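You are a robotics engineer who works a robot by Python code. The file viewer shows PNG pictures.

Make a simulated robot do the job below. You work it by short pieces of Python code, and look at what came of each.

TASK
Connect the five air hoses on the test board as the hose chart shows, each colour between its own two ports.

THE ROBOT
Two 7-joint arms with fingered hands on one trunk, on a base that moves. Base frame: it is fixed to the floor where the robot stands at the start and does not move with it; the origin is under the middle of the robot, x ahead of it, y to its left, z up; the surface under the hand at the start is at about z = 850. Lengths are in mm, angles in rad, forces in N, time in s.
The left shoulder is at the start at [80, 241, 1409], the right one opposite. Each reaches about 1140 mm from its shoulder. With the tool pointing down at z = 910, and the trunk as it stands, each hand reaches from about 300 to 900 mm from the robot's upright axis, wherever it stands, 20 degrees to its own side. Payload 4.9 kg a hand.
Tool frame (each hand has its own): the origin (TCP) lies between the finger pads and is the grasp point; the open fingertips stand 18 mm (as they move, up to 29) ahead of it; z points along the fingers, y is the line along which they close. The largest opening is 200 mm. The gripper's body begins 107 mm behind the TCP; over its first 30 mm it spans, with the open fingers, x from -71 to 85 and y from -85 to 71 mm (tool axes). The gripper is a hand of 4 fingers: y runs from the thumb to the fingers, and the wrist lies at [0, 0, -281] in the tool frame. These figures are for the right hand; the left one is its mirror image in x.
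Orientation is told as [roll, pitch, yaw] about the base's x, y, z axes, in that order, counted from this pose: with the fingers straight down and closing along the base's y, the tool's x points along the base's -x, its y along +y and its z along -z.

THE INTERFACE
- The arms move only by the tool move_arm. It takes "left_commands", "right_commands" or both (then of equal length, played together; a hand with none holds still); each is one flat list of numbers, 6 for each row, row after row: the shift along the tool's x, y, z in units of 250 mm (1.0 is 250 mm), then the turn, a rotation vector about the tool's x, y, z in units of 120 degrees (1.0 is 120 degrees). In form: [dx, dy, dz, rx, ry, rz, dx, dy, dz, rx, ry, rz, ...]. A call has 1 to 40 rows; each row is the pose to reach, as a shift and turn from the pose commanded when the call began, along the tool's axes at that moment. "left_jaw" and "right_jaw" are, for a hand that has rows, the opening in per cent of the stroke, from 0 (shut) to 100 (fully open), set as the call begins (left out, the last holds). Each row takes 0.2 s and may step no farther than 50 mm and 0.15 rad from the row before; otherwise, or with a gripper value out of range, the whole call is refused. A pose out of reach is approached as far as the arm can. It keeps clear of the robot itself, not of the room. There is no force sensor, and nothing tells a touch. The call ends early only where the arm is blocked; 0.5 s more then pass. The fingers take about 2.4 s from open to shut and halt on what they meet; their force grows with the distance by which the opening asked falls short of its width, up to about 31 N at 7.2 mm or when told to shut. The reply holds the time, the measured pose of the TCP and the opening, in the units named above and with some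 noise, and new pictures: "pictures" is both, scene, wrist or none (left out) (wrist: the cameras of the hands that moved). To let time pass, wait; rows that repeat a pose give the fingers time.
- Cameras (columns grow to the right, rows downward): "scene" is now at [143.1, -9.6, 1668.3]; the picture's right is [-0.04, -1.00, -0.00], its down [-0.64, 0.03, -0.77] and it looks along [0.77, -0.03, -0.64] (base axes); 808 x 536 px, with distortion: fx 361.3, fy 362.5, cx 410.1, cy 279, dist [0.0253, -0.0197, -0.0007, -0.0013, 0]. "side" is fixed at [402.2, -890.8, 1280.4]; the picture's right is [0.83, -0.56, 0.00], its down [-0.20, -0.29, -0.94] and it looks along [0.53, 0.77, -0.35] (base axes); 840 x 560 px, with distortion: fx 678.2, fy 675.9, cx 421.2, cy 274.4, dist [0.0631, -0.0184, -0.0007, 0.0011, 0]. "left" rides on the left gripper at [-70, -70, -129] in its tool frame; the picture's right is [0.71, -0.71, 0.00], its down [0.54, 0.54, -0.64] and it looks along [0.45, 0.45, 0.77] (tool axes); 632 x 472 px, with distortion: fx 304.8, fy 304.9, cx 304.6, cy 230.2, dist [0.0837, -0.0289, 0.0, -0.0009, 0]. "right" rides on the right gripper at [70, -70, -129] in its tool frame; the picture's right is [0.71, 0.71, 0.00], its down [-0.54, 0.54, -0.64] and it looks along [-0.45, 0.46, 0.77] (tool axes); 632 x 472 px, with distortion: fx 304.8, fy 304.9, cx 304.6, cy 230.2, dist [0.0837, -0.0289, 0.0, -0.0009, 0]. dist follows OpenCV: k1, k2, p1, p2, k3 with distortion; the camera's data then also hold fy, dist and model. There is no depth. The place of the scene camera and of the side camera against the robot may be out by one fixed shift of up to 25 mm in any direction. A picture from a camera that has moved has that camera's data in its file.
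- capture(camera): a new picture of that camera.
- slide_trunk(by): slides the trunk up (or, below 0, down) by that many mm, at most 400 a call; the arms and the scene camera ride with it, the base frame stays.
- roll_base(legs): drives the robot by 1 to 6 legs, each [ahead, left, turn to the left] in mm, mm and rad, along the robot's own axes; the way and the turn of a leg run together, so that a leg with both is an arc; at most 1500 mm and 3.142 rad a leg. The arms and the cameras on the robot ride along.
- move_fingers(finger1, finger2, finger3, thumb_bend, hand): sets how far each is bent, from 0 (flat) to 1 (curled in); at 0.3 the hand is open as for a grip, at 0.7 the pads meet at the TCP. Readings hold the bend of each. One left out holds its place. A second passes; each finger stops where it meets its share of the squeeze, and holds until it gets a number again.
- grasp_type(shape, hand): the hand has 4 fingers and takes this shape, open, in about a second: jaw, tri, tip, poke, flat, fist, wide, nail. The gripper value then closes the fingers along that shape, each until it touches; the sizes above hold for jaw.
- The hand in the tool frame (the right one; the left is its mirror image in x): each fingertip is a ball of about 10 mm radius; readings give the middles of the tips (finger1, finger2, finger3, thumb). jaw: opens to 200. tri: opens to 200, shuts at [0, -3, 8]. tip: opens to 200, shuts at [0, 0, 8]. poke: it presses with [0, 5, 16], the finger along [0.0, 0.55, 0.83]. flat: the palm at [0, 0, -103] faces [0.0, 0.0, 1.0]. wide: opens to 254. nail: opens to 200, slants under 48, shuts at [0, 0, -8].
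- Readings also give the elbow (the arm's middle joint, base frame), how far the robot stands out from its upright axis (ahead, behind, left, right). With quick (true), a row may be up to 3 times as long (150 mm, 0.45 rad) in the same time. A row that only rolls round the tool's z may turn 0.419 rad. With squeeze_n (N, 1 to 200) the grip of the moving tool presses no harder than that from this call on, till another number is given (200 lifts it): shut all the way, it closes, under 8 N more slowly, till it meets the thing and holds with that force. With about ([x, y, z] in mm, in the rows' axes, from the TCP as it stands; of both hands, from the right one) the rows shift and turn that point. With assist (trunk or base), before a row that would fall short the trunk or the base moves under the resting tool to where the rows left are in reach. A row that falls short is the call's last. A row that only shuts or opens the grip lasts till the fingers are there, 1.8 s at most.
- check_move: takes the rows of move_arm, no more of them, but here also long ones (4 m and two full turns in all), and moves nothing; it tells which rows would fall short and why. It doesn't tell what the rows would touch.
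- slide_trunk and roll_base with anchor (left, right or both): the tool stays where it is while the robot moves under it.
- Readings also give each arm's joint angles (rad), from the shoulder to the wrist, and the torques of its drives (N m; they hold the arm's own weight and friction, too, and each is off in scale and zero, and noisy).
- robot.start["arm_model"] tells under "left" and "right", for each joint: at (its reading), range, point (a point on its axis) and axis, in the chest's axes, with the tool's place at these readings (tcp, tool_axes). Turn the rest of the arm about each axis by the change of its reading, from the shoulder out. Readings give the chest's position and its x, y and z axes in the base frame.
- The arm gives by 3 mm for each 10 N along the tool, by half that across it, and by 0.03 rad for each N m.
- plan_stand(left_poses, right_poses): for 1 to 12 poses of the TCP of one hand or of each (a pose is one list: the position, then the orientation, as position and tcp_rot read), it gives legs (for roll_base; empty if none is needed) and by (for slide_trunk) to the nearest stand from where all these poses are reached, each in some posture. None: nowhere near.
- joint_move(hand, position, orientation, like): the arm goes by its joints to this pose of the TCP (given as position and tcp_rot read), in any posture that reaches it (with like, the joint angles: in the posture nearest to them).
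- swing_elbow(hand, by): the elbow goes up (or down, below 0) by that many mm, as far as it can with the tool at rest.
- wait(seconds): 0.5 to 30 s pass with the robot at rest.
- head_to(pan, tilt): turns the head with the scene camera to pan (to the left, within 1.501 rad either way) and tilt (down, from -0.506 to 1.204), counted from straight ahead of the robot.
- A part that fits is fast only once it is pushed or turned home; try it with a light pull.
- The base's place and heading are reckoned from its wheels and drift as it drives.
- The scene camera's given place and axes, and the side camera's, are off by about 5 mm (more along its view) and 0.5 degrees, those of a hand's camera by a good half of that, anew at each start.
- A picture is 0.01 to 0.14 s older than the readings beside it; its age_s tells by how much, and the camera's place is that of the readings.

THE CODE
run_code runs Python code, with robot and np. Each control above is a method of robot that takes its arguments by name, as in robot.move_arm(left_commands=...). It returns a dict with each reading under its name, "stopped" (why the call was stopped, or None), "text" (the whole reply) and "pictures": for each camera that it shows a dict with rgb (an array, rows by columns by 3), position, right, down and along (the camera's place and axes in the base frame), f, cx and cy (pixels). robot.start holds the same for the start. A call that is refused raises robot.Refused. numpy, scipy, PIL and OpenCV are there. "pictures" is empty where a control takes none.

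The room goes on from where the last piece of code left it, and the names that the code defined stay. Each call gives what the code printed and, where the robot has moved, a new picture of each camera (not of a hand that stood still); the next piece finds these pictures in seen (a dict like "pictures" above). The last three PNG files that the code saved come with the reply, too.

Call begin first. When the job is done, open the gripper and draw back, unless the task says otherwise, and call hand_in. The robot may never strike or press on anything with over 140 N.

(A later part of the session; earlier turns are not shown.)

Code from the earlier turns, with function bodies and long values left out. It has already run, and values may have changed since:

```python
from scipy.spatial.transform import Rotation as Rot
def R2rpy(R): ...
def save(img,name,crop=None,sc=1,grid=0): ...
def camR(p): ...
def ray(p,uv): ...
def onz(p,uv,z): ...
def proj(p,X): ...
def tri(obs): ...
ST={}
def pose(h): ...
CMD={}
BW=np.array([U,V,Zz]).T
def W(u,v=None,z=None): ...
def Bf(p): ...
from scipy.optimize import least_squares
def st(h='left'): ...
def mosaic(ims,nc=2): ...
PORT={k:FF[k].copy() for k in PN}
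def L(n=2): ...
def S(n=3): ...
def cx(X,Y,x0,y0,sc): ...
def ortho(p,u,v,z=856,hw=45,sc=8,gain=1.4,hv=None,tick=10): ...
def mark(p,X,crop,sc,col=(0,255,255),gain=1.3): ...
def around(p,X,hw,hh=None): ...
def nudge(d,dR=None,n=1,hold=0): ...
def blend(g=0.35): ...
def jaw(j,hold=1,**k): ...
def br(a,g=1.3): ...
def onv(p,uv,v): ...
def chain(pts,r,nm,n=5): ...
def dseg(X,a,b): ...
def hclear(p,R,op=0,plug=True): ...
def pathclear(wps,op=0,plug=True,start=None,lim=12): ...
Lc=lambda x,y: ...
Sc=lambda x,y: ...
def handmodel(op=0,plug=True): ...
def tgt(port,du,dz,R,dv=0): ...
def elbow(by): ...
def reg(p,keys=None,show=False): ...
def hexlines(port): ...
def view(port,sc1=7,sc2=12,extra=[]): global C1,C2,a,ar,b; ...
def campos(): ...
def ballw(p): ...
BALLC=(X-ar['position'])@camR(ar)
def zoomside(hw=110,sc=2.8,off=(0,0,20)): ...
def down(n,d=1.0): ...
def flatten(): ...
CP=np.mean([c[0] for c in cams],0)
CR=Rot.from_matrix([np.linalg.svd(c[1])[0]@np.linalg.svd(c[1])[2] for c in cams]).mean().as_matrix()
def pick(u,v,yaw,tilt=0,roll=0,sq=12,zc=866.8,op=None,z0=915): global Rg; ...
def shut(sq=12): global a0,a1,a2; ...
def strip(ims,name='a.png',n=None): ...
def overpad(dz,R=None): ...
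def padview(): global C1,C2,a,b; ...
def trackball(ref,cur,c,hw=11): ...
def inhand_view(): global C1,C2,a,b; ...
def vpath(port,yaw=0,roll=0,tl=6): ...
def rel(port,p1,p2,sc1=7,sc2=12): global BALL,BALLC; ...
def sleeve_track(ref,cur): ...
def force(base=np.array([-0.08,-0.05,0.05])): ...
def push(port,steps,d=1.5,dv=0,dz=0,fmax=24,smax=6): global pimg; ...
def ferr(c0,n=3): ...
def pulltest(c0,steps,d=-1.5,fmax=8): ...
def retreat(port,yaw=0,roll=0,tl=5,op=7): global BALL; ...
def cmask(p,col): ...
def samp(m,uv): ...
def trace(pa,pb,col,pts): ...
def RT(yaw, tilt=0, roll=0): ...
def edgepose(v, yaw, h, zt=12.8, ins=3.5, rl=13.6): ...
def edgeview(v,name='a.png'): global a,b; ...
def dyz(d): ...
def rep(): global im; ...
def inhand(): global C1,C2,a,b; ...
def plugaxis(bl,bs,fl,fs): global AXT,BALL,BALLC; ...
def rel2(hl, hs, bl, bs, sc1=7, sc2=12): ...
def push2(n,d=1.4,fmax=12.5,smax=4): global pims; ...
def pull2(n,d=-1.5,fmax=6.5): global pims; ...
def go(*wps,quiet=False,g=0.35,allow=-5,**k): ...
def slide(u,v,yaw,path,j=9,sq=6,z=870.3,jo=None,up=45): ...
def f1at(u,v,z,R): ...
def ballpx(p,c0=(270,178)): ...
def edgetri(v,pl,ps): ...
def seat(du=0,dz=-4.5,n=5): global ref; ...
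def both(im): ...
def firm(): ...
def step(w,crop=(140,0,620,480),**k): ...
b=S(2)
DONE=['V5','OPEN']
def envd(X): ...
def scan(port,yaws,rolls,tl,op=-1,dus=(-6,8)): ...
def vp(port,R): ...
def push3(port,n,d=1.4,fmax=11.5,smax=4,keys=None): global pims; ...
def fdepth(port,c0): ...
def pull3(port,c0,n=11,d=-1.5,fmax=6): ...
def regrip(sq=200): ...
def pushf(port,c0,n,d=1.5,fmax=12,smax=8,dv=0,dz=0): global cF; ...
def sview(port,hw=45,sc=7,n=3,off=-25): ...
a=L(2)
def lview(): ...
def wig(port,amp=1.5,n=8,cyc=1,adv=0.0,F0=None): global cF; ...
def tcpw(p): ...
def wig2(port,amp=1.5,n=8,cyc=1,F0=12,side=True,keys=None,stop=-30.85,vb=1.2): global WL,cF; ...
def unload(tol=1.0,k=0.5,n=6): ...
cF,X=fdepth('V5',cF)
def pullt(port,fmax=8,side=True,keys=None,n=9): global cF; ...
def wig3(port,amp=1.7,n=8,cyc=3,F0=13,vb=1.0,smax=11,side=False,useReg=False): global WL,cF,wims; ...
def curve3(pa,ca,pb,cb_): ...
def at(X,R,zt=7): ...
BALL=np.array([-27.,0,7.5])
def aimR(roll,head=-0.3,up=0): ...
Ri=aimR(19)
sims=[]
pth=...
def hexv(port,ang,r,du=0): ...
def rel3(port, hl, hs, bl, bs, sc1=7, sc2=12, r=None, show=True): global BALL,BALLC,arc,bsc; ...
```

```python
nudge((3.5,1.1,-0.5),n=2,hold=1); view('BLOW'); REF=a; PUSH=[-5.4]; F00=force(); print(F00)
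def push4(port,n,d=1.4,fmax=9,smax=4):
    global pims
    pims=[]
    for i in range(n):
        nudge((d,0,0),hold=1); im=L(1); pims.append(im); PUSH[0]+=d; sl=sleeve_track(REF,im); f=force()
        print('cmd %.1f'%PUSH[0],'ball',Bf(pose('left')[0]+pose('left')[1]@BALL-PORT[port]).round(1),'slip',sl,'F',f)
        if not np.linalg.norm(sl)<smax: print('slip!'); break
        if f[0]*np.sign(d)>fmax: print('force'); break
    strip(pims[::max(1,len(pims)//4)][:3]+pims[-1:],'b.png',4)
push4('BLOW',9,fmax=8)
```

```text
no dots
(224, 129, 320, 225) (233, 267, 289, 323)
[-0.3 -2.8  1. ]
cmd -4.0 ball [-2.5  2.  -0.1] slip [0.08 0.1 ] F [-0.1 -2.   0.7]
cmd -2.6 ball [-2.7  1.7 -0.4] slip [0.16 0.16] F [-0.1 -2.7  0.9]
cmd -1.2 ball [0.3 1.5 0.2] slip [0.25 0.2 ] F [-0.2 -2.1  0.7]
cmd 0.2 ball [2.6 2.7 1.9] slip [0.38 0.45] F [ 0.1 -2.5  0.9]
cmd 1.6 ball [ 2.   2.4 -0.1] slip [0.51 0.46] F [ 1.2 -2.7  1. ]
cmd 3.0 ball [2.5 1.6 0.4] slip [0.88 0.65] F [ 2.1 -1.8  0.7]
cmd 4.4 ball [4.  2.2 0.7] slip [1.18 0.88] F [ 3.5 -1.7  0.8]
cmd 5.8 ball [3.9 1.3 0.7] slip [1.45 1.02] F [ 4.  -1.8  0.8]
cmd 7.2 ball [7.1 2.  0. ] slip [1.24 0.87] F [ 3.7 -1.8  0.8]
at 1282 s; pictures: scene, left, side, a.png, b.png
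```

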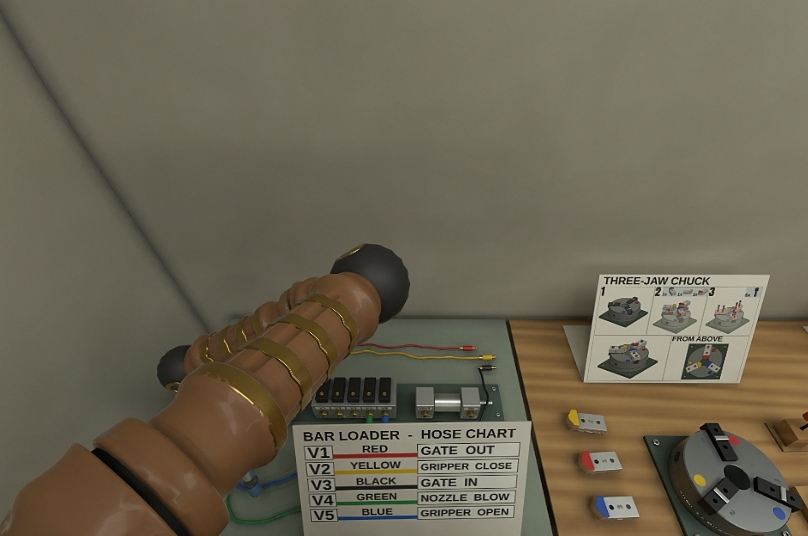

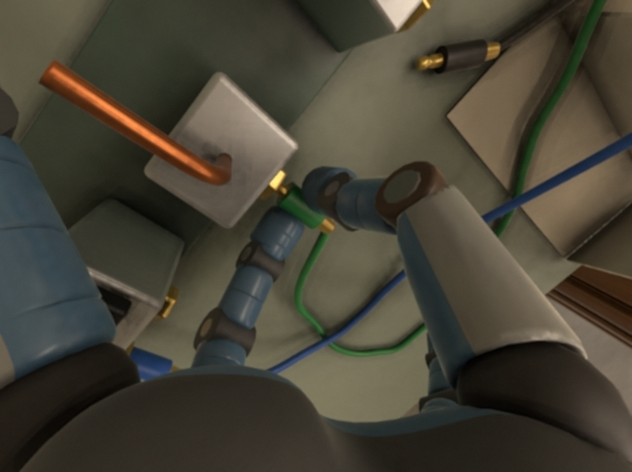

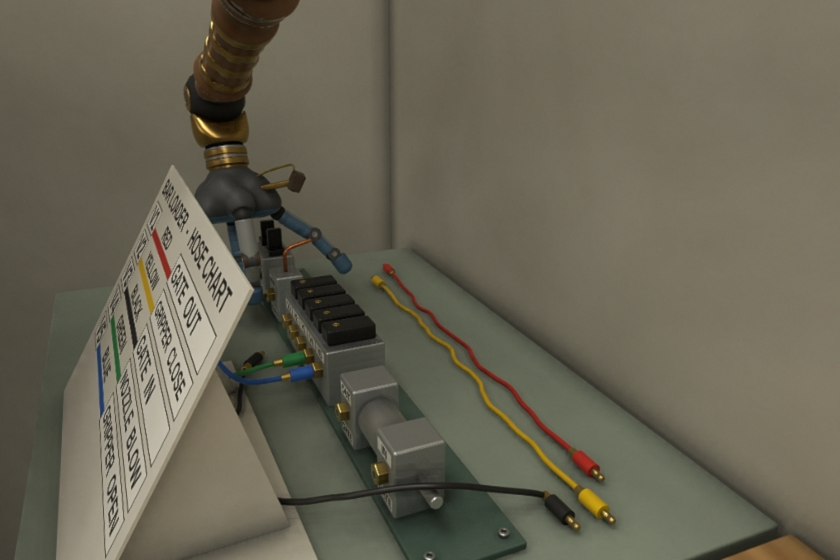

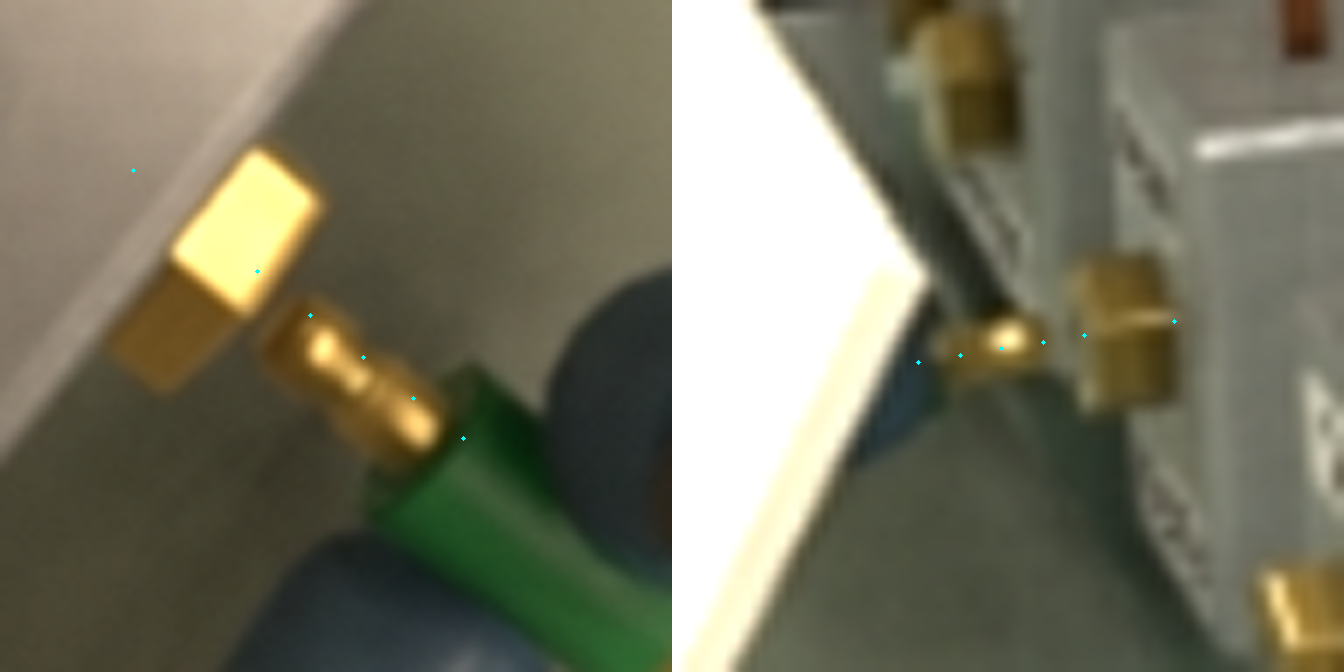

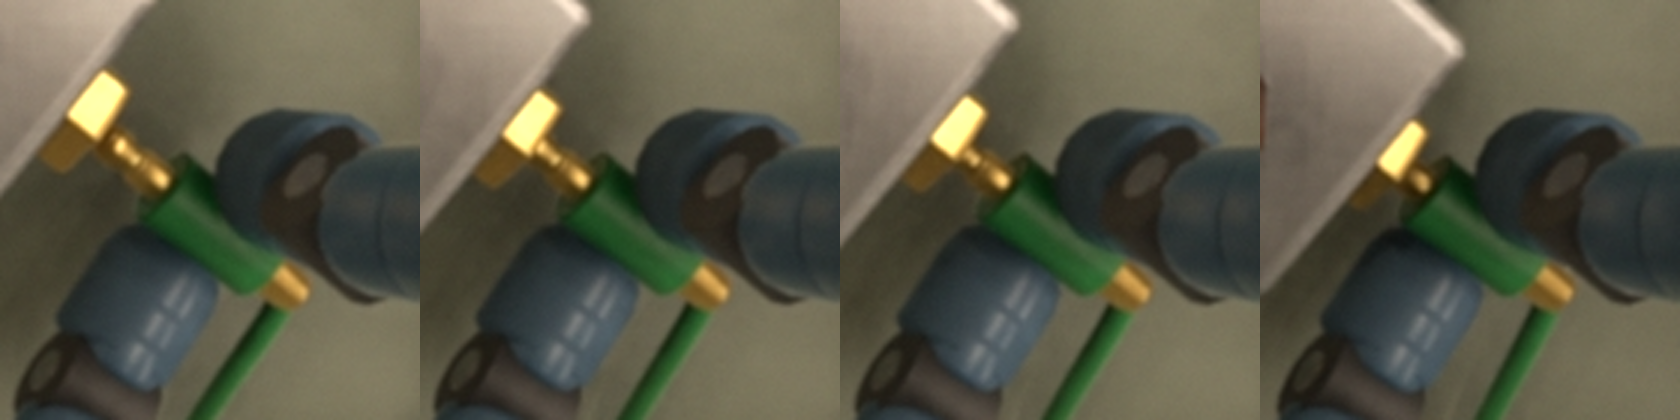

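```python
FB=np.array([0,-2.3,0.8])
def unload(tol=1.0,k=0.5,n=7):
    for i in range(n):
        f=force()-FB
        if abs(f[0])<tol and abs(f[1])<1.2: break
        d=np.array([np.clip(-f[0]*k,-3,3),np.clip(-f[1]*0.4,-1,1),0]); nudge(d,hold=1); PUSH[0]+=d[0]
    print('unloaded',force(),PUSH)
def pullt(port,fmax=8,side=True,useReg=False,n=9):
    global cF
    for i in range(n):
        f=force()-FB; d=np.array([-1.4,np.clip(-f[1]*0.3,-0.6,0.6),0]); nudge(d,hold=1); PUSH[0]+=d[0]; f=force(); im=L(1); X=None
        if side: cF,X=fdepth(port,cF)
        print('cmd %.1f'%PUSH[0],'F',f,X,'hand',(tcpw(reg(im) if useReg else im)[0]-Bf(PORT[port])).round(1),'slip',sleeve_track(REF,im))
        if -f[0]>fmax: break
push4('BLOW',7,fmax=7.5)
unload(); regrip(); flatten(); REF=L(2); PUSH=[0]; print(Bf(pose('left')[0]-PORT['BLOW']))
nudge((3.5,0,0),n=2,hold=1); PUSH[0]+=3.5; print(force())
wig3('BLOW',cyc=4,vb=-1.3)
```

```text
cmd 8.6 ball [ 7.6  2.3 -0.4] slip [1.47 1.03] F [ 4.6 -1.6  0.8]
cmd 10.0 ball [ 8.   2.1 -0.9] slip [1.63 1.08] F [ 4.9 -0.9  0.5]
cmd 11.4 ball [8.9 0.5 0.6] slip [2.18 1.57] F [ 8.  -0.5  0.5]
force
unloaded [ 0.9 -2.6  1. ] [np.float64(6.5)]
[0.12, 0.69, 0.11, 0.67] [[-134.7, -0.3, -4.6], [0.6, 14.4, 7.8], [137.2, -0.3, -7.7], [-0.2, -13.4, 6.8]] [ 0.4 -2.6  0.9]
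[0.0, 0.69, 0.02, 0.67] [[-142.5, 0.4, -11.9], [0.0, 13.9, 8.3], [139.9, -0.2, -10.5], [-0.2, -13.4, 6.8]] [ 0.2 -2.   0.7]
[0.0, 0.69, 0.02, 0.67] [[-139.9, 0.4, -9.8], [0.0, 13.9, 8.3], [139.9, -0.2, -10.5], [-0.2, -13.4, 6.8]]
[-18.11    4.135   8.269]
[ 4.7 -0.9  0.5]
cyc 0 cmd 9.3 F [10.9  0.2  0.4] hand [-16.6   3.8   8.1] slip [2.5 1.4] plug -18.1 zplay 1.20 f2x 2.1 
cyc 1 cmd 10.8 F [12.3 -0.5  0.6] hand [-15.    3.8   8.1] slip [3.7 1.9] plug -17.2 zplay 1.80 f2x 2.9 
cyc 2 cmd 14.4 F [12.  -1.3  0.9] hand [-11.1   3.8   8.8] slip [3.9 2.2] plug -13.4 zplay 1.00 f2x 2.7 
cyc 3 cmd 15.0 F [12.9 -1.6  1. ] hand [-11.1   5.1   7.7] slip [4.4 2.5] plug -13.7 zplay 0.50 f2x 3.3
at 1313 s; pictures: scene, left, side, b.png
```

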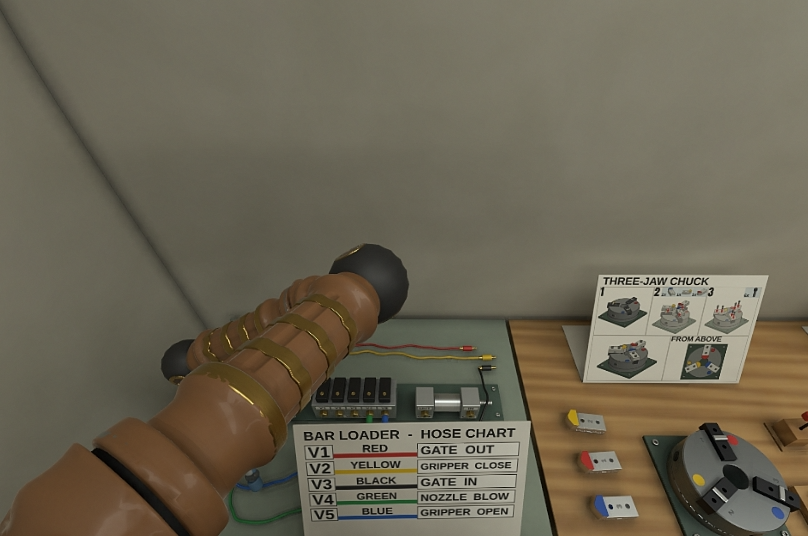

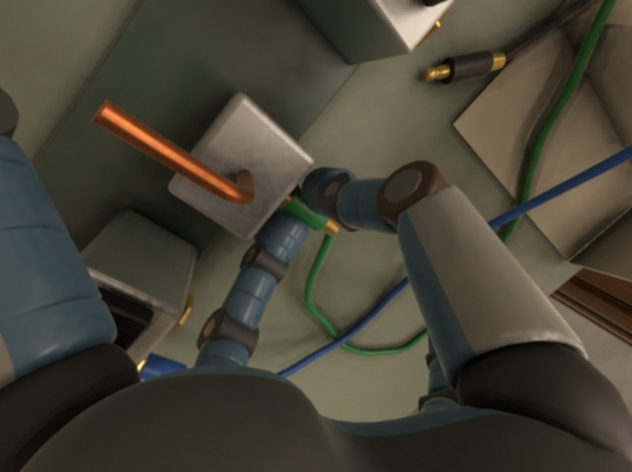

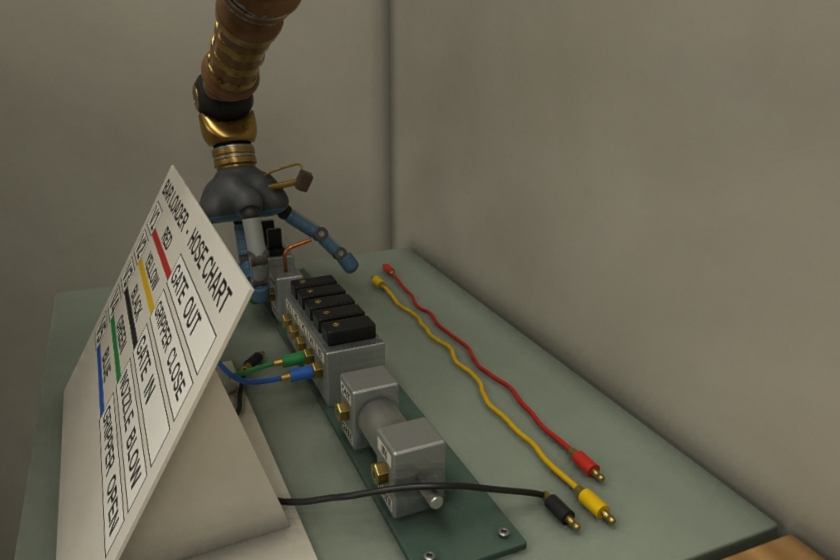

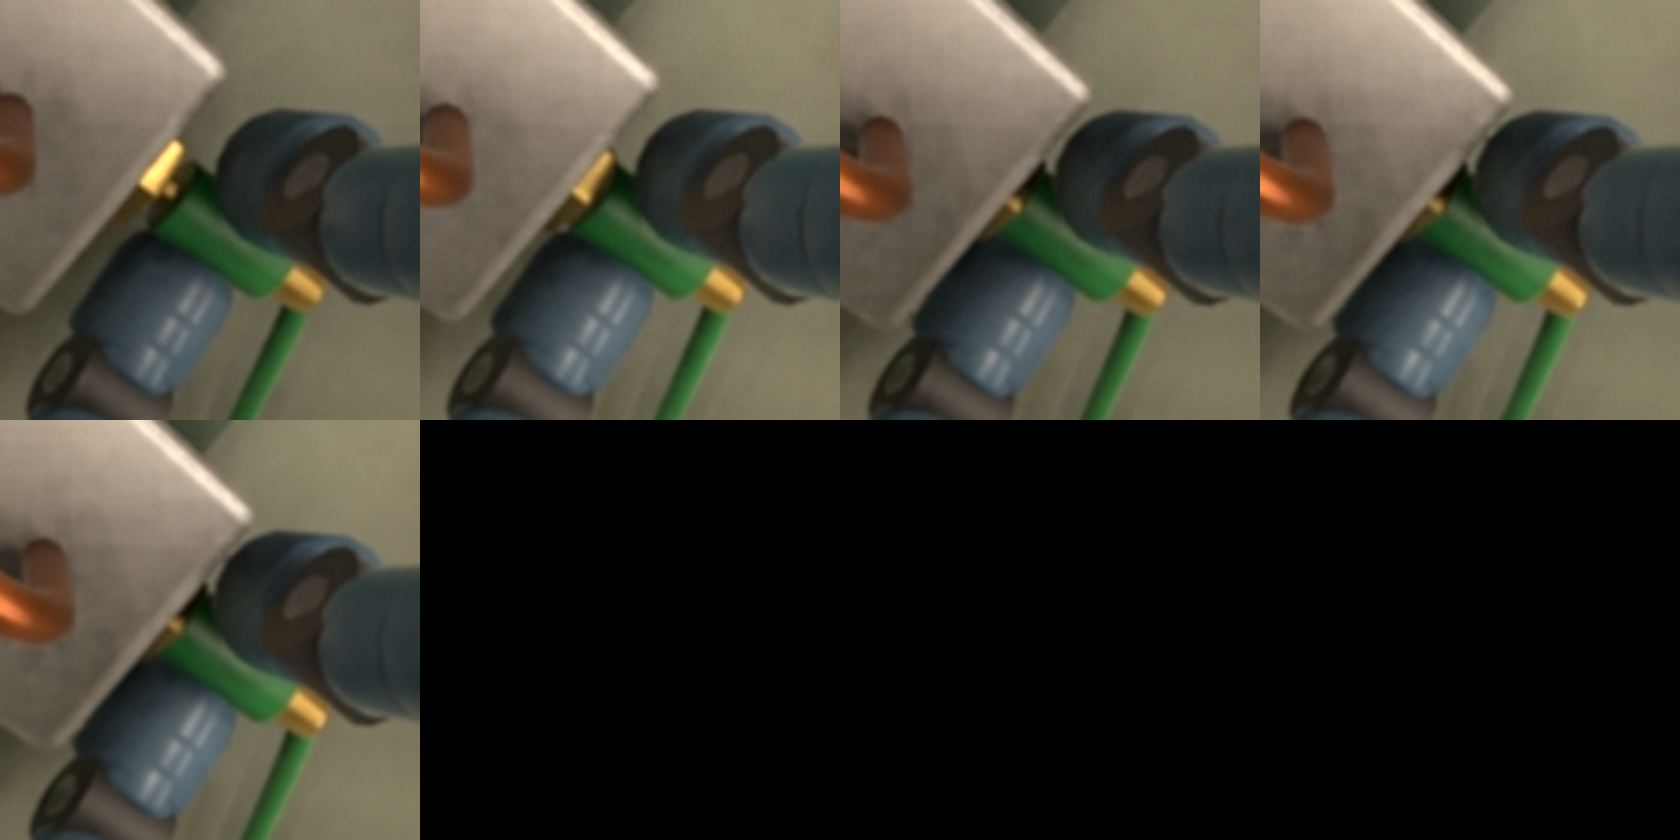

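```python
wig3('BLOW',cyc=1,vb=-1.3)
unload(); pullt('BLOW',7.5,side=False); unload()
jaw(10,4); blend(0.7); c=Bf(CMD['left'][0]); Rc=CMD['left'][1]; zt=Bf(Rc[:,2])
pth=[(c-zt*14+[-1,0,0],Rc),(c-zt*32+[-4,0,0],Rc),(c-zt*70+[-4,0,0],Rc),(c-zt*110+[0,0,0],Rc)]
print(pathclear(pth,op=6,plug=False,lim=8)); go(*pth[:2],step=6)
l=L(3); s=S(6); P=PORT['BLOW']; ax=[]
save(np.hstack([mark(l,ax,around(l,P+W(-12,0,0),48),7,gain=1.3),mark(s,ax,around(s,P+W(-12,0,0),28),12,gain=1.8)]),'a.png')
go(*pth[2:],step=10); DONE.append('BLOW')
```

```text
cyc 0 cmd 15.4 F [12.9 -1.5  1. ] hand [-10.6   5.2   7.8] slip [4.9 2.8] plug -13.5 zplay -0.40 f2x 4.4 
unloaded [-0.8 -2.4  0.8] [np.float64(7.505000000000004)]
cmd 6.1 F [-2.3 -1.9  0.6] None hand [-13.2   3.2   7.7] slip [3.02 2.01]
cmd 4.7 F [-4.1 -2.6  0.7] None hand [-13.6   3.2   7.6] slip [2.79 1.88]
cmd 3.3 F [-5.9 -2.4  0.6] None hand [-13.3   3.2   7.5] slip [2.46 1.77]
cmd 1.9 F [-7.8 -3.2  0.7] None hand [-13.7   3.4   7.3] slip [2.05 1.6 ]
unloaded [-0.1 -1.6  0.6] [np.float64(7.405000000000004)]
w 19.9 [0.0, 0.66, 0.0, 0.66] [[-144.0, 0.5, -11.6], [-0.5, 18.4, 7.8], [146.5, 1.2, -13.9], [-0.4, -18.2, 7.6]]
[705.7 147.5 916.1] {}
[702.  153.4 933.1] {}
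[700.4 165.8 968.9] {}
[ 702.7  178.9 1006.7] {}
11.05835315624256
uvz [702.3 152.7 934.2] rpy [-19.1  -2.9  -0.7] q [-0.5   1.39  2.21  1.98 -1.09 -1.43 -0.12] elb [ 688. -110. 1409.] {'fore': 140, 'upper': 232, 'wrist': 151, 'palm': 118, 'cam': 153} t 1327.7
uvz [ 701.4  177.6 1006.2] rpy [-19.1  -2.9  -0.6] q [-0.48  1.47  2.1   2.07 -1.2  -1.51 -0.15] elb [ 697.  -98. 1448.] {'fore': 201, 'upper': 273, 'wrist': 178, 'palm': 133, 'cam': 170} t 1330.2
at 1330 s; pictures: scene, left, side, b.png, a.png
```

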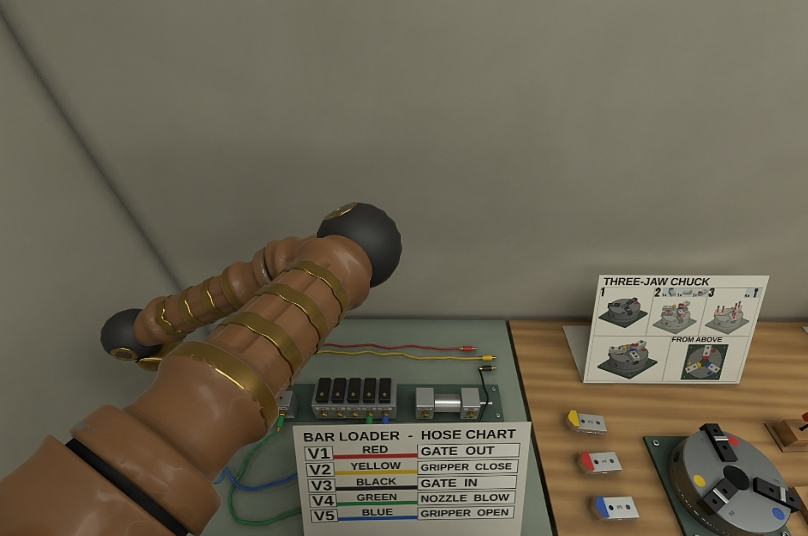

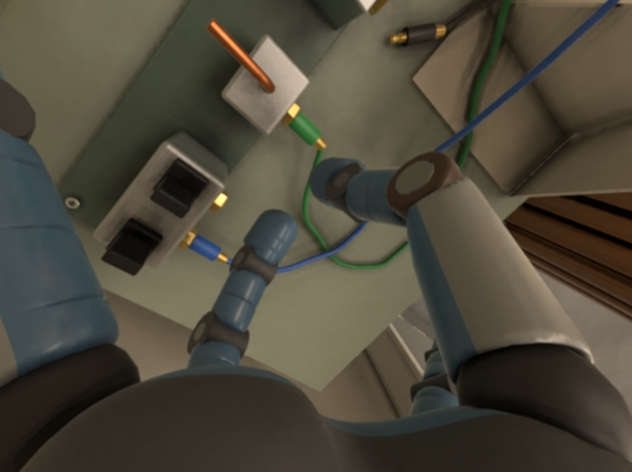

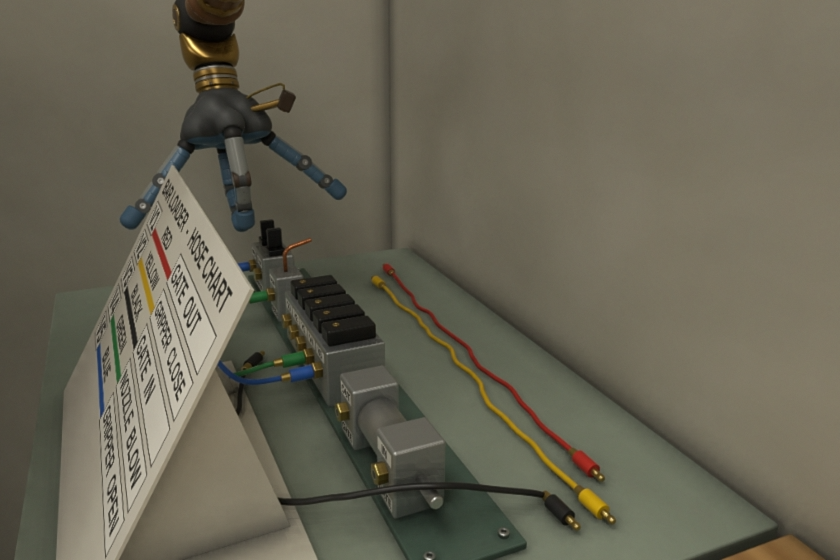

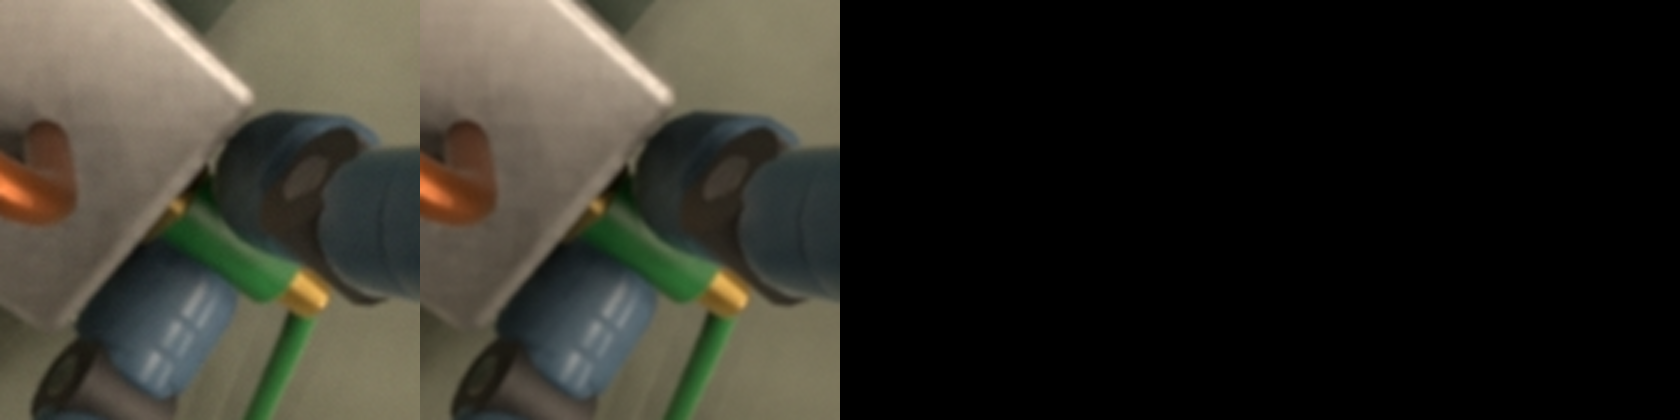

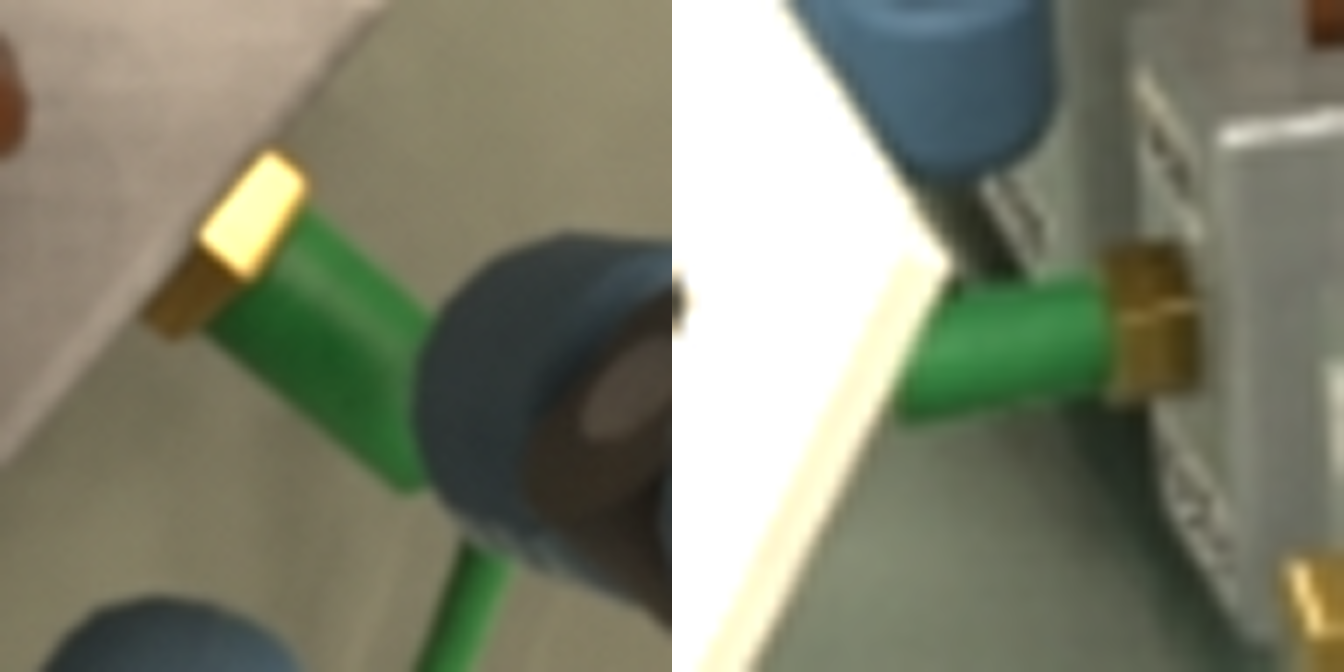

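```python
pth=[((740,170,1045),0),((850,60,1045),-20),((860,-150,1030),-55),((860,-345,1000),-80)]
print(pathclear(pth,op=6,plug=False,lim=25))
for w in pth: go(w,step=25)
l=L(3); save(ortho(l,880,-375,857,hw=65,sc=6,hv=80),'a.png'); s=S(4); save(mark(s,[],(430,420,680,560),5,gain=1.6),'b.png')
```

```text
[ 740  170 1045] {}
[ 850   60 1045] {}
[ 860 -150 1030] {}
[ 860 -345 1000] {}
42.77311289616496
uvz [ 741.3  170.8 1044.2] rpy [-0.1  0.1 -0.4] q [-0.74  1.49  1.98  2.1  -1.28 -1.26  0.14] elb [ 643. -205. 1465.] {'fore': 215, 'upper': 281, 'wrist': 165, 'palm': 121, 'cam': 187} t 1331.4
uvz [ 849.1   60.  1044.5] rpy [  0.    0.2 -20.2] q [-0.86  1.5   1.94  1.83 -1.4  -1.24  0.21] elb [ 606. -242. 1468.] {'fore': 247, 'upper': 284, 'wrist': 209, 'palm': 168, 'cam': 254} t 1333.3
uvz [ 860. -150. 1030.] rpy [ -0.1  -0.1 -54.9] q [-1.13  1.5   1.95  1.67 -1.46 -1.21  0.04] elb [ 514. -318. 1467.] {'fore': 224, 'upper': 295, 'wrist': 212, 'palm': 174, 'cam': 204} t 1335.6
uvz [ 859.5 -345.   999.5] rpy [  0.1   0.1 -80.1] q [-1.23  1.44  1.93  1.29 -1.54 -1.18  0.08] elb [ 471. -337. 1436.] {'fore': 192, 'upper': 285, 'wrist': 205, 'palm': 170, 'cam': 164} t 1337.8
at 1338 s; pictures: scene, left, side, a.png, b.png
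```

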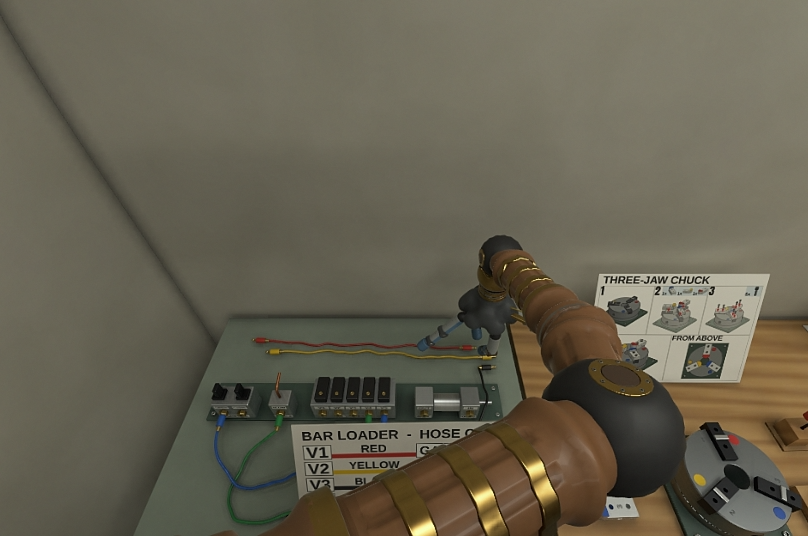

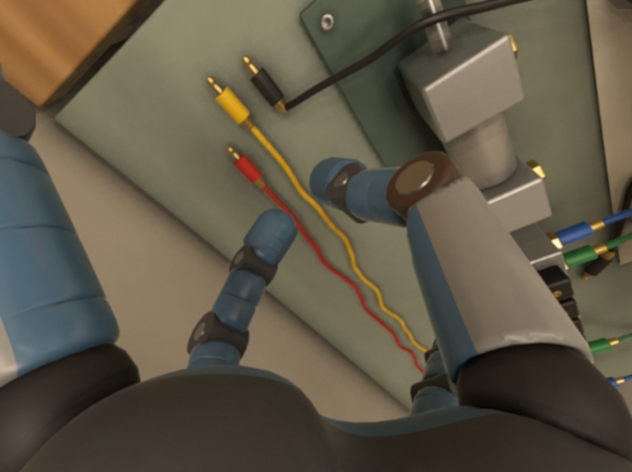

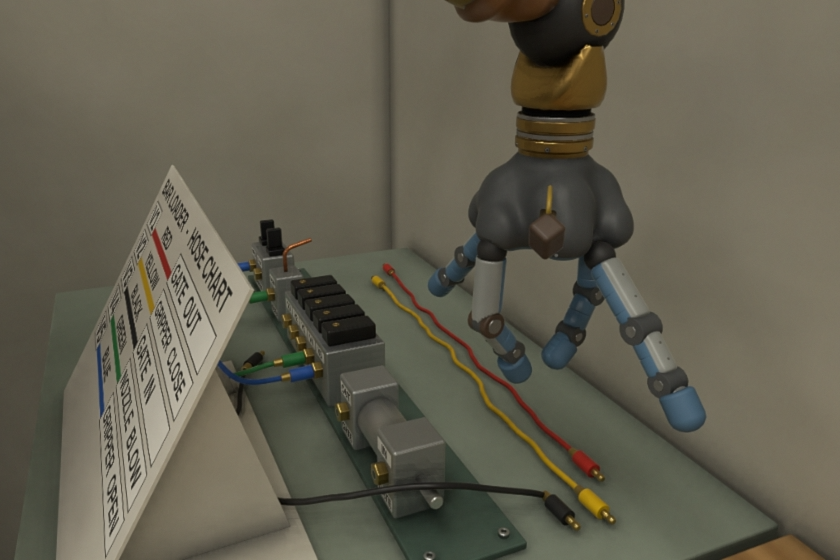

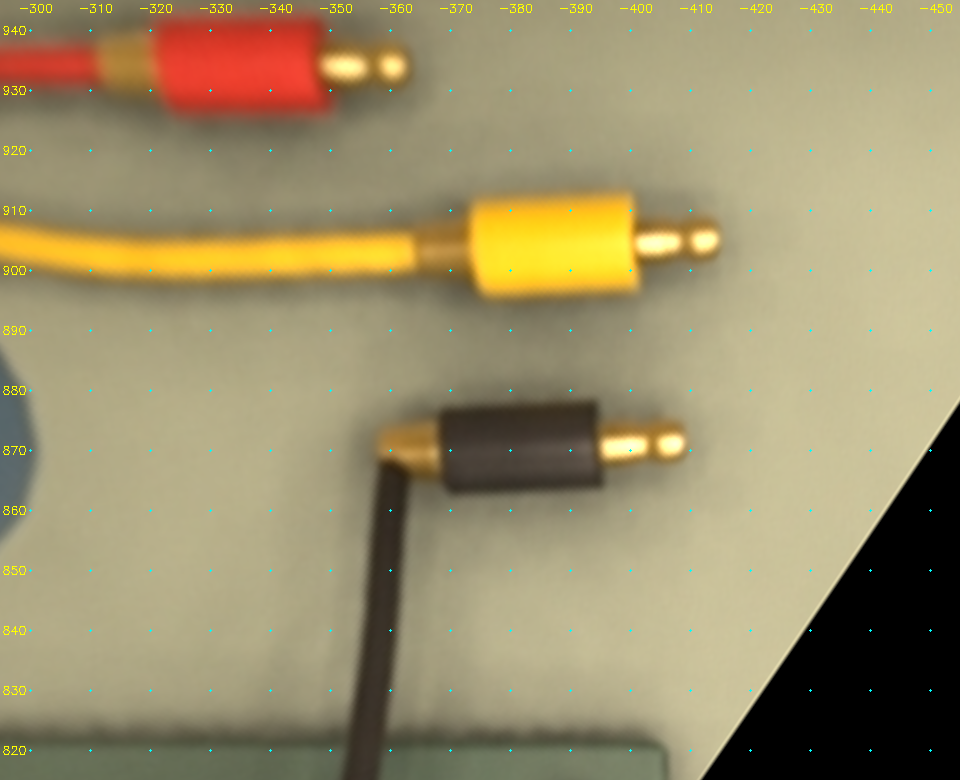

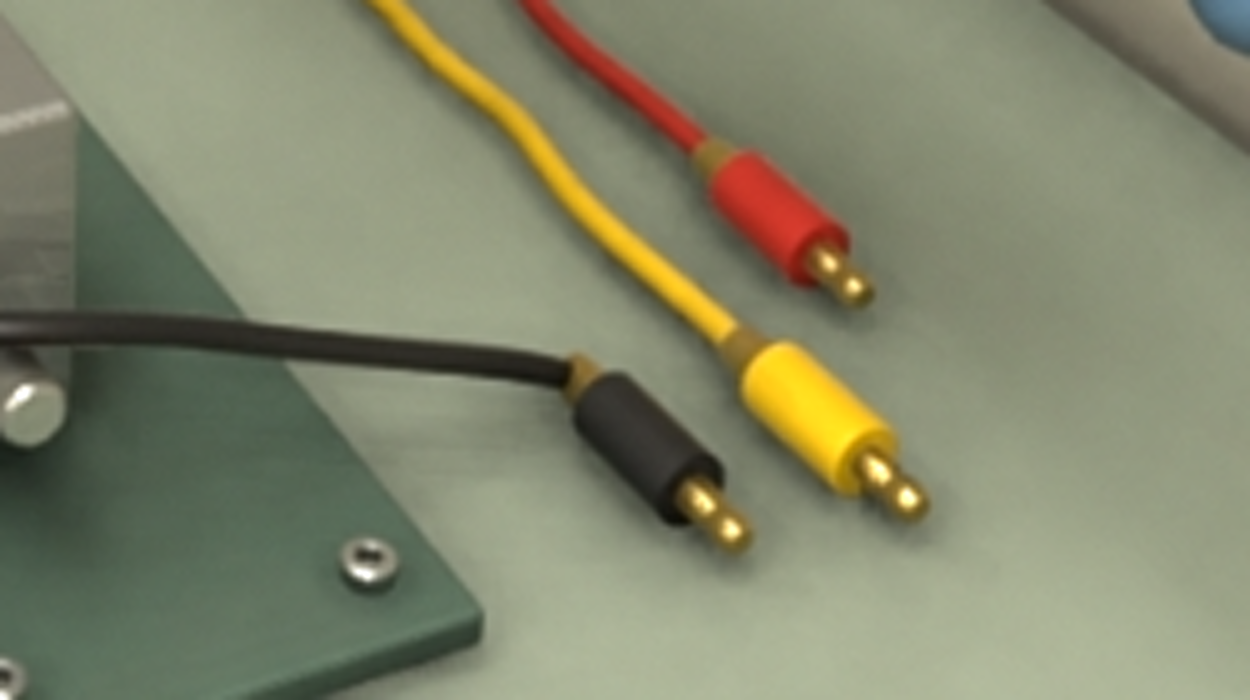

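```python
jaw(9,3); go(((869.5,-380.5,935),-88),step=15)
l=L(3); save(ortho(l,880,-382,857,hw=35,sc=9,hv=45),'a.png'); print(ST['left_fingertips'])
```

```text
w 19.2 [0.0, 0.67, 0.0, 0.66] [[-146.3, 0.6, -12.9], [-0.5, 18.4, 7.8], [146.6, -0.8, -13.2], [-0.4, -18.2, 7.6]]
uvz [ 869.4 -380.9  936. ] rpy [  0.1  -0.2 -88.2] q [-1.17  1.34  1.94  1.06 -1.53 -1.13  0.08] elb [ 493. -315. 1394.] {'fore': 146, 'upper': 235, 'wrist': 208, 'palm': 184, 'cam': 176} t 1340.1
[[-146.3, 0.6, -12.9], [-0.5, 18.4, 7.8], [146.6, -0.8, -13.2], [-0.4, -18.2, 7.6]]
at 1340 s; pictures: scene, left, side, a.png
```

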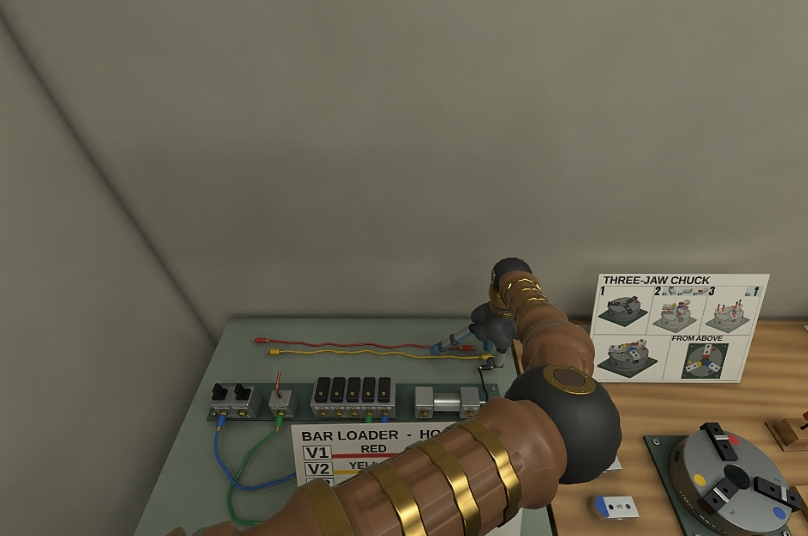

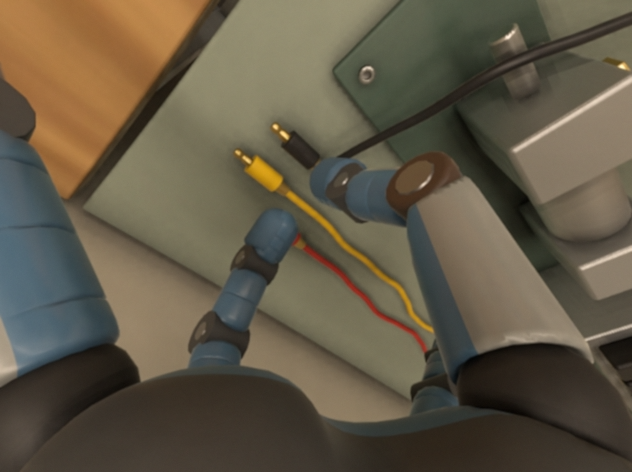

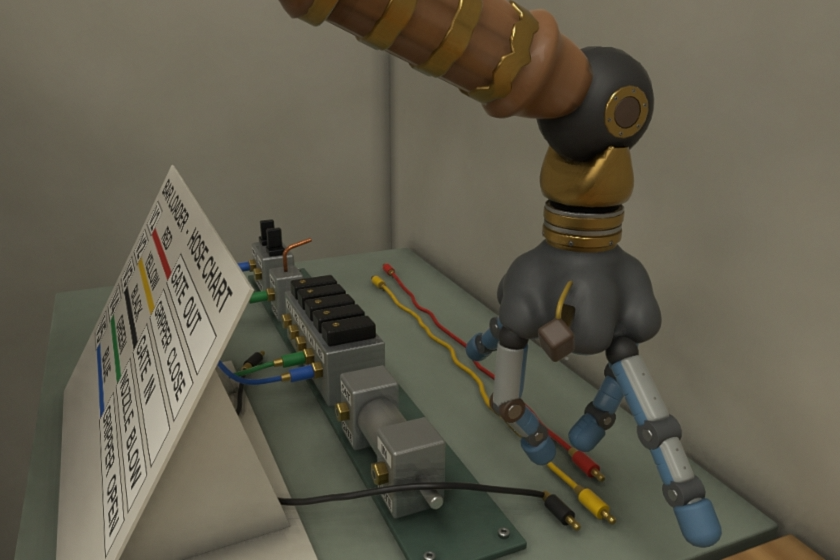

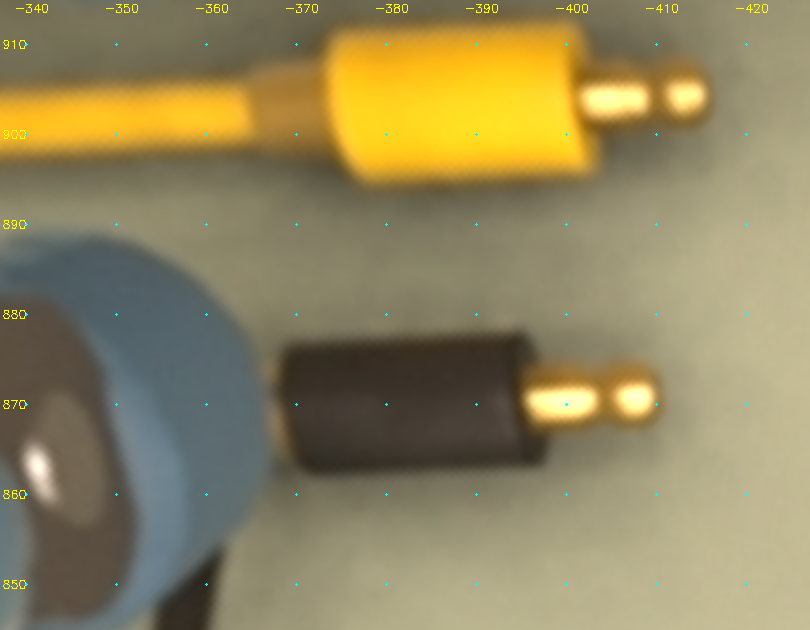

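```python
pick(869.2,-381.0,-88); print(force()); shut()
```

```text
uvz [ 869.5 -382.   869.1] rpy [  0.1   0.1 -87.7] q [-1.09  1.22  1.93  0.86 -1.52 -1.08  0.19] elb [ 515. -283. 1346.] {'fore': 100, 'upper': 185, 'wrist': 209, 'palm': 207, 'cam': 204} t 1345.4
[[-146.3, 0.6, -12.9], [0.0, 15.7, 6.6], [146.6, -0.8, -13.2], [-0.4, -18.2, 7.6]]
[ 2.2 -0.5  0. ]
w 12.0 [0.25, 0.69, 0.19, 0.67] [[-117.6, -0.1, 5.6], [-0.6, 12.8, 6.8], [123.9, -0.1, 4.9], [-0.2, -14.6, 7.0]]
[[-115.5, -0.3, 6.0], [-0.6, 12.8, 6.8], [123.9, -0.1, 4.9], [-0.2, -14.6, 7.0]] [0.26, 0.69, 0.19, 0.67]
at 1350 s; pictures: scene, left, side, a.png
```

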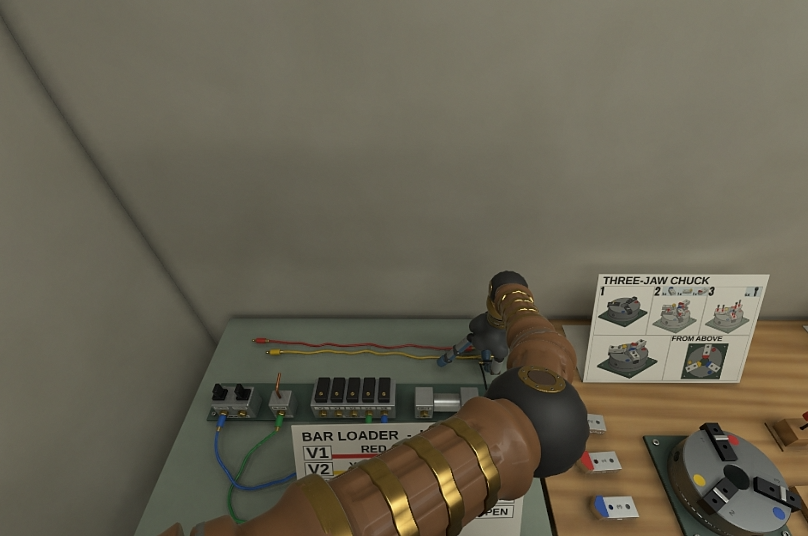

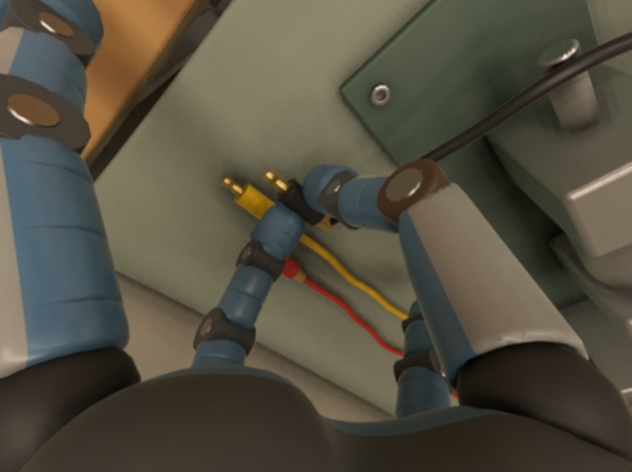

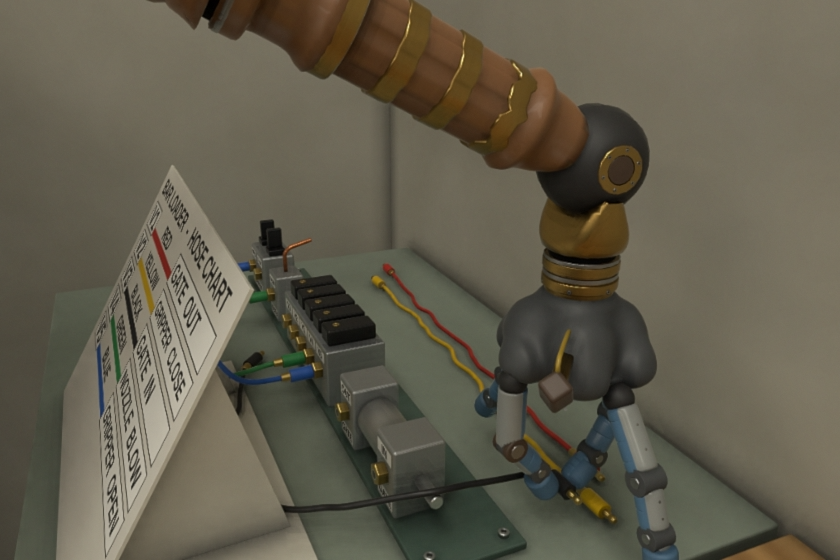

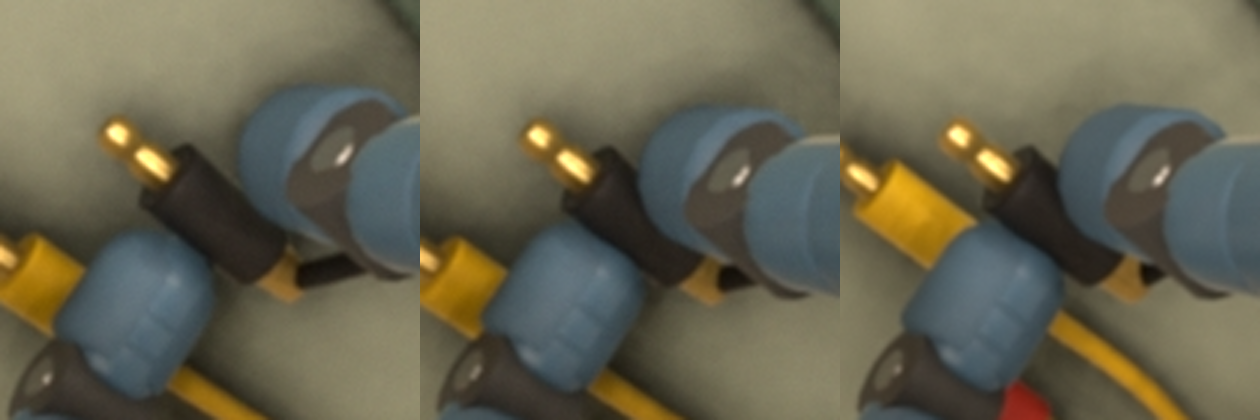

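```python
ref=L(2); cb=(270,177); cf=(326,222)
print(Bf(onz(ref,(379,95),860)).round(1))
for v_ in (-375,-368,-360,-255):
    p,R=edgepose(v_,-90,-4,rl=17); print(v_,{k:round(float(d),1) for k,d in sorted(hclear(W(p),R,0,False).items(),key=lambda t:t[1]) if d<12})
flatten(); print(both(L(1)))
```

```text
[ 807.1 -391.7  860. ]
-375 {'pinch-plate': -0.1, 'pinch-table': 2.5, 'pinch-cyl': 4.8}
-368 {'pinch-plate': -0.1, 'pinch-table': 2.5, 'pinch-cyl': 4.8}
-360 {'pinch-plate': -0.1, 'pinch-table': 2.5, 'pinch-cyl': 4.8}
-255 {'pinch-plate': -0.1, 'pinch-table': 2.5, 'pinch-cyl': 4.8}
[0.11, 0.69, 0.27, 0.67] [[-137.8, -0.2, -8.9], [-0.6, 12.8, 6.8], [112.0, -0.4, 10.1], [-0.2, -14.6, 7.0]]
(array([-0.13,  0.52]), array([0.16, 0.3 ]))
at 1356 s; pictures: scene, left, side
```

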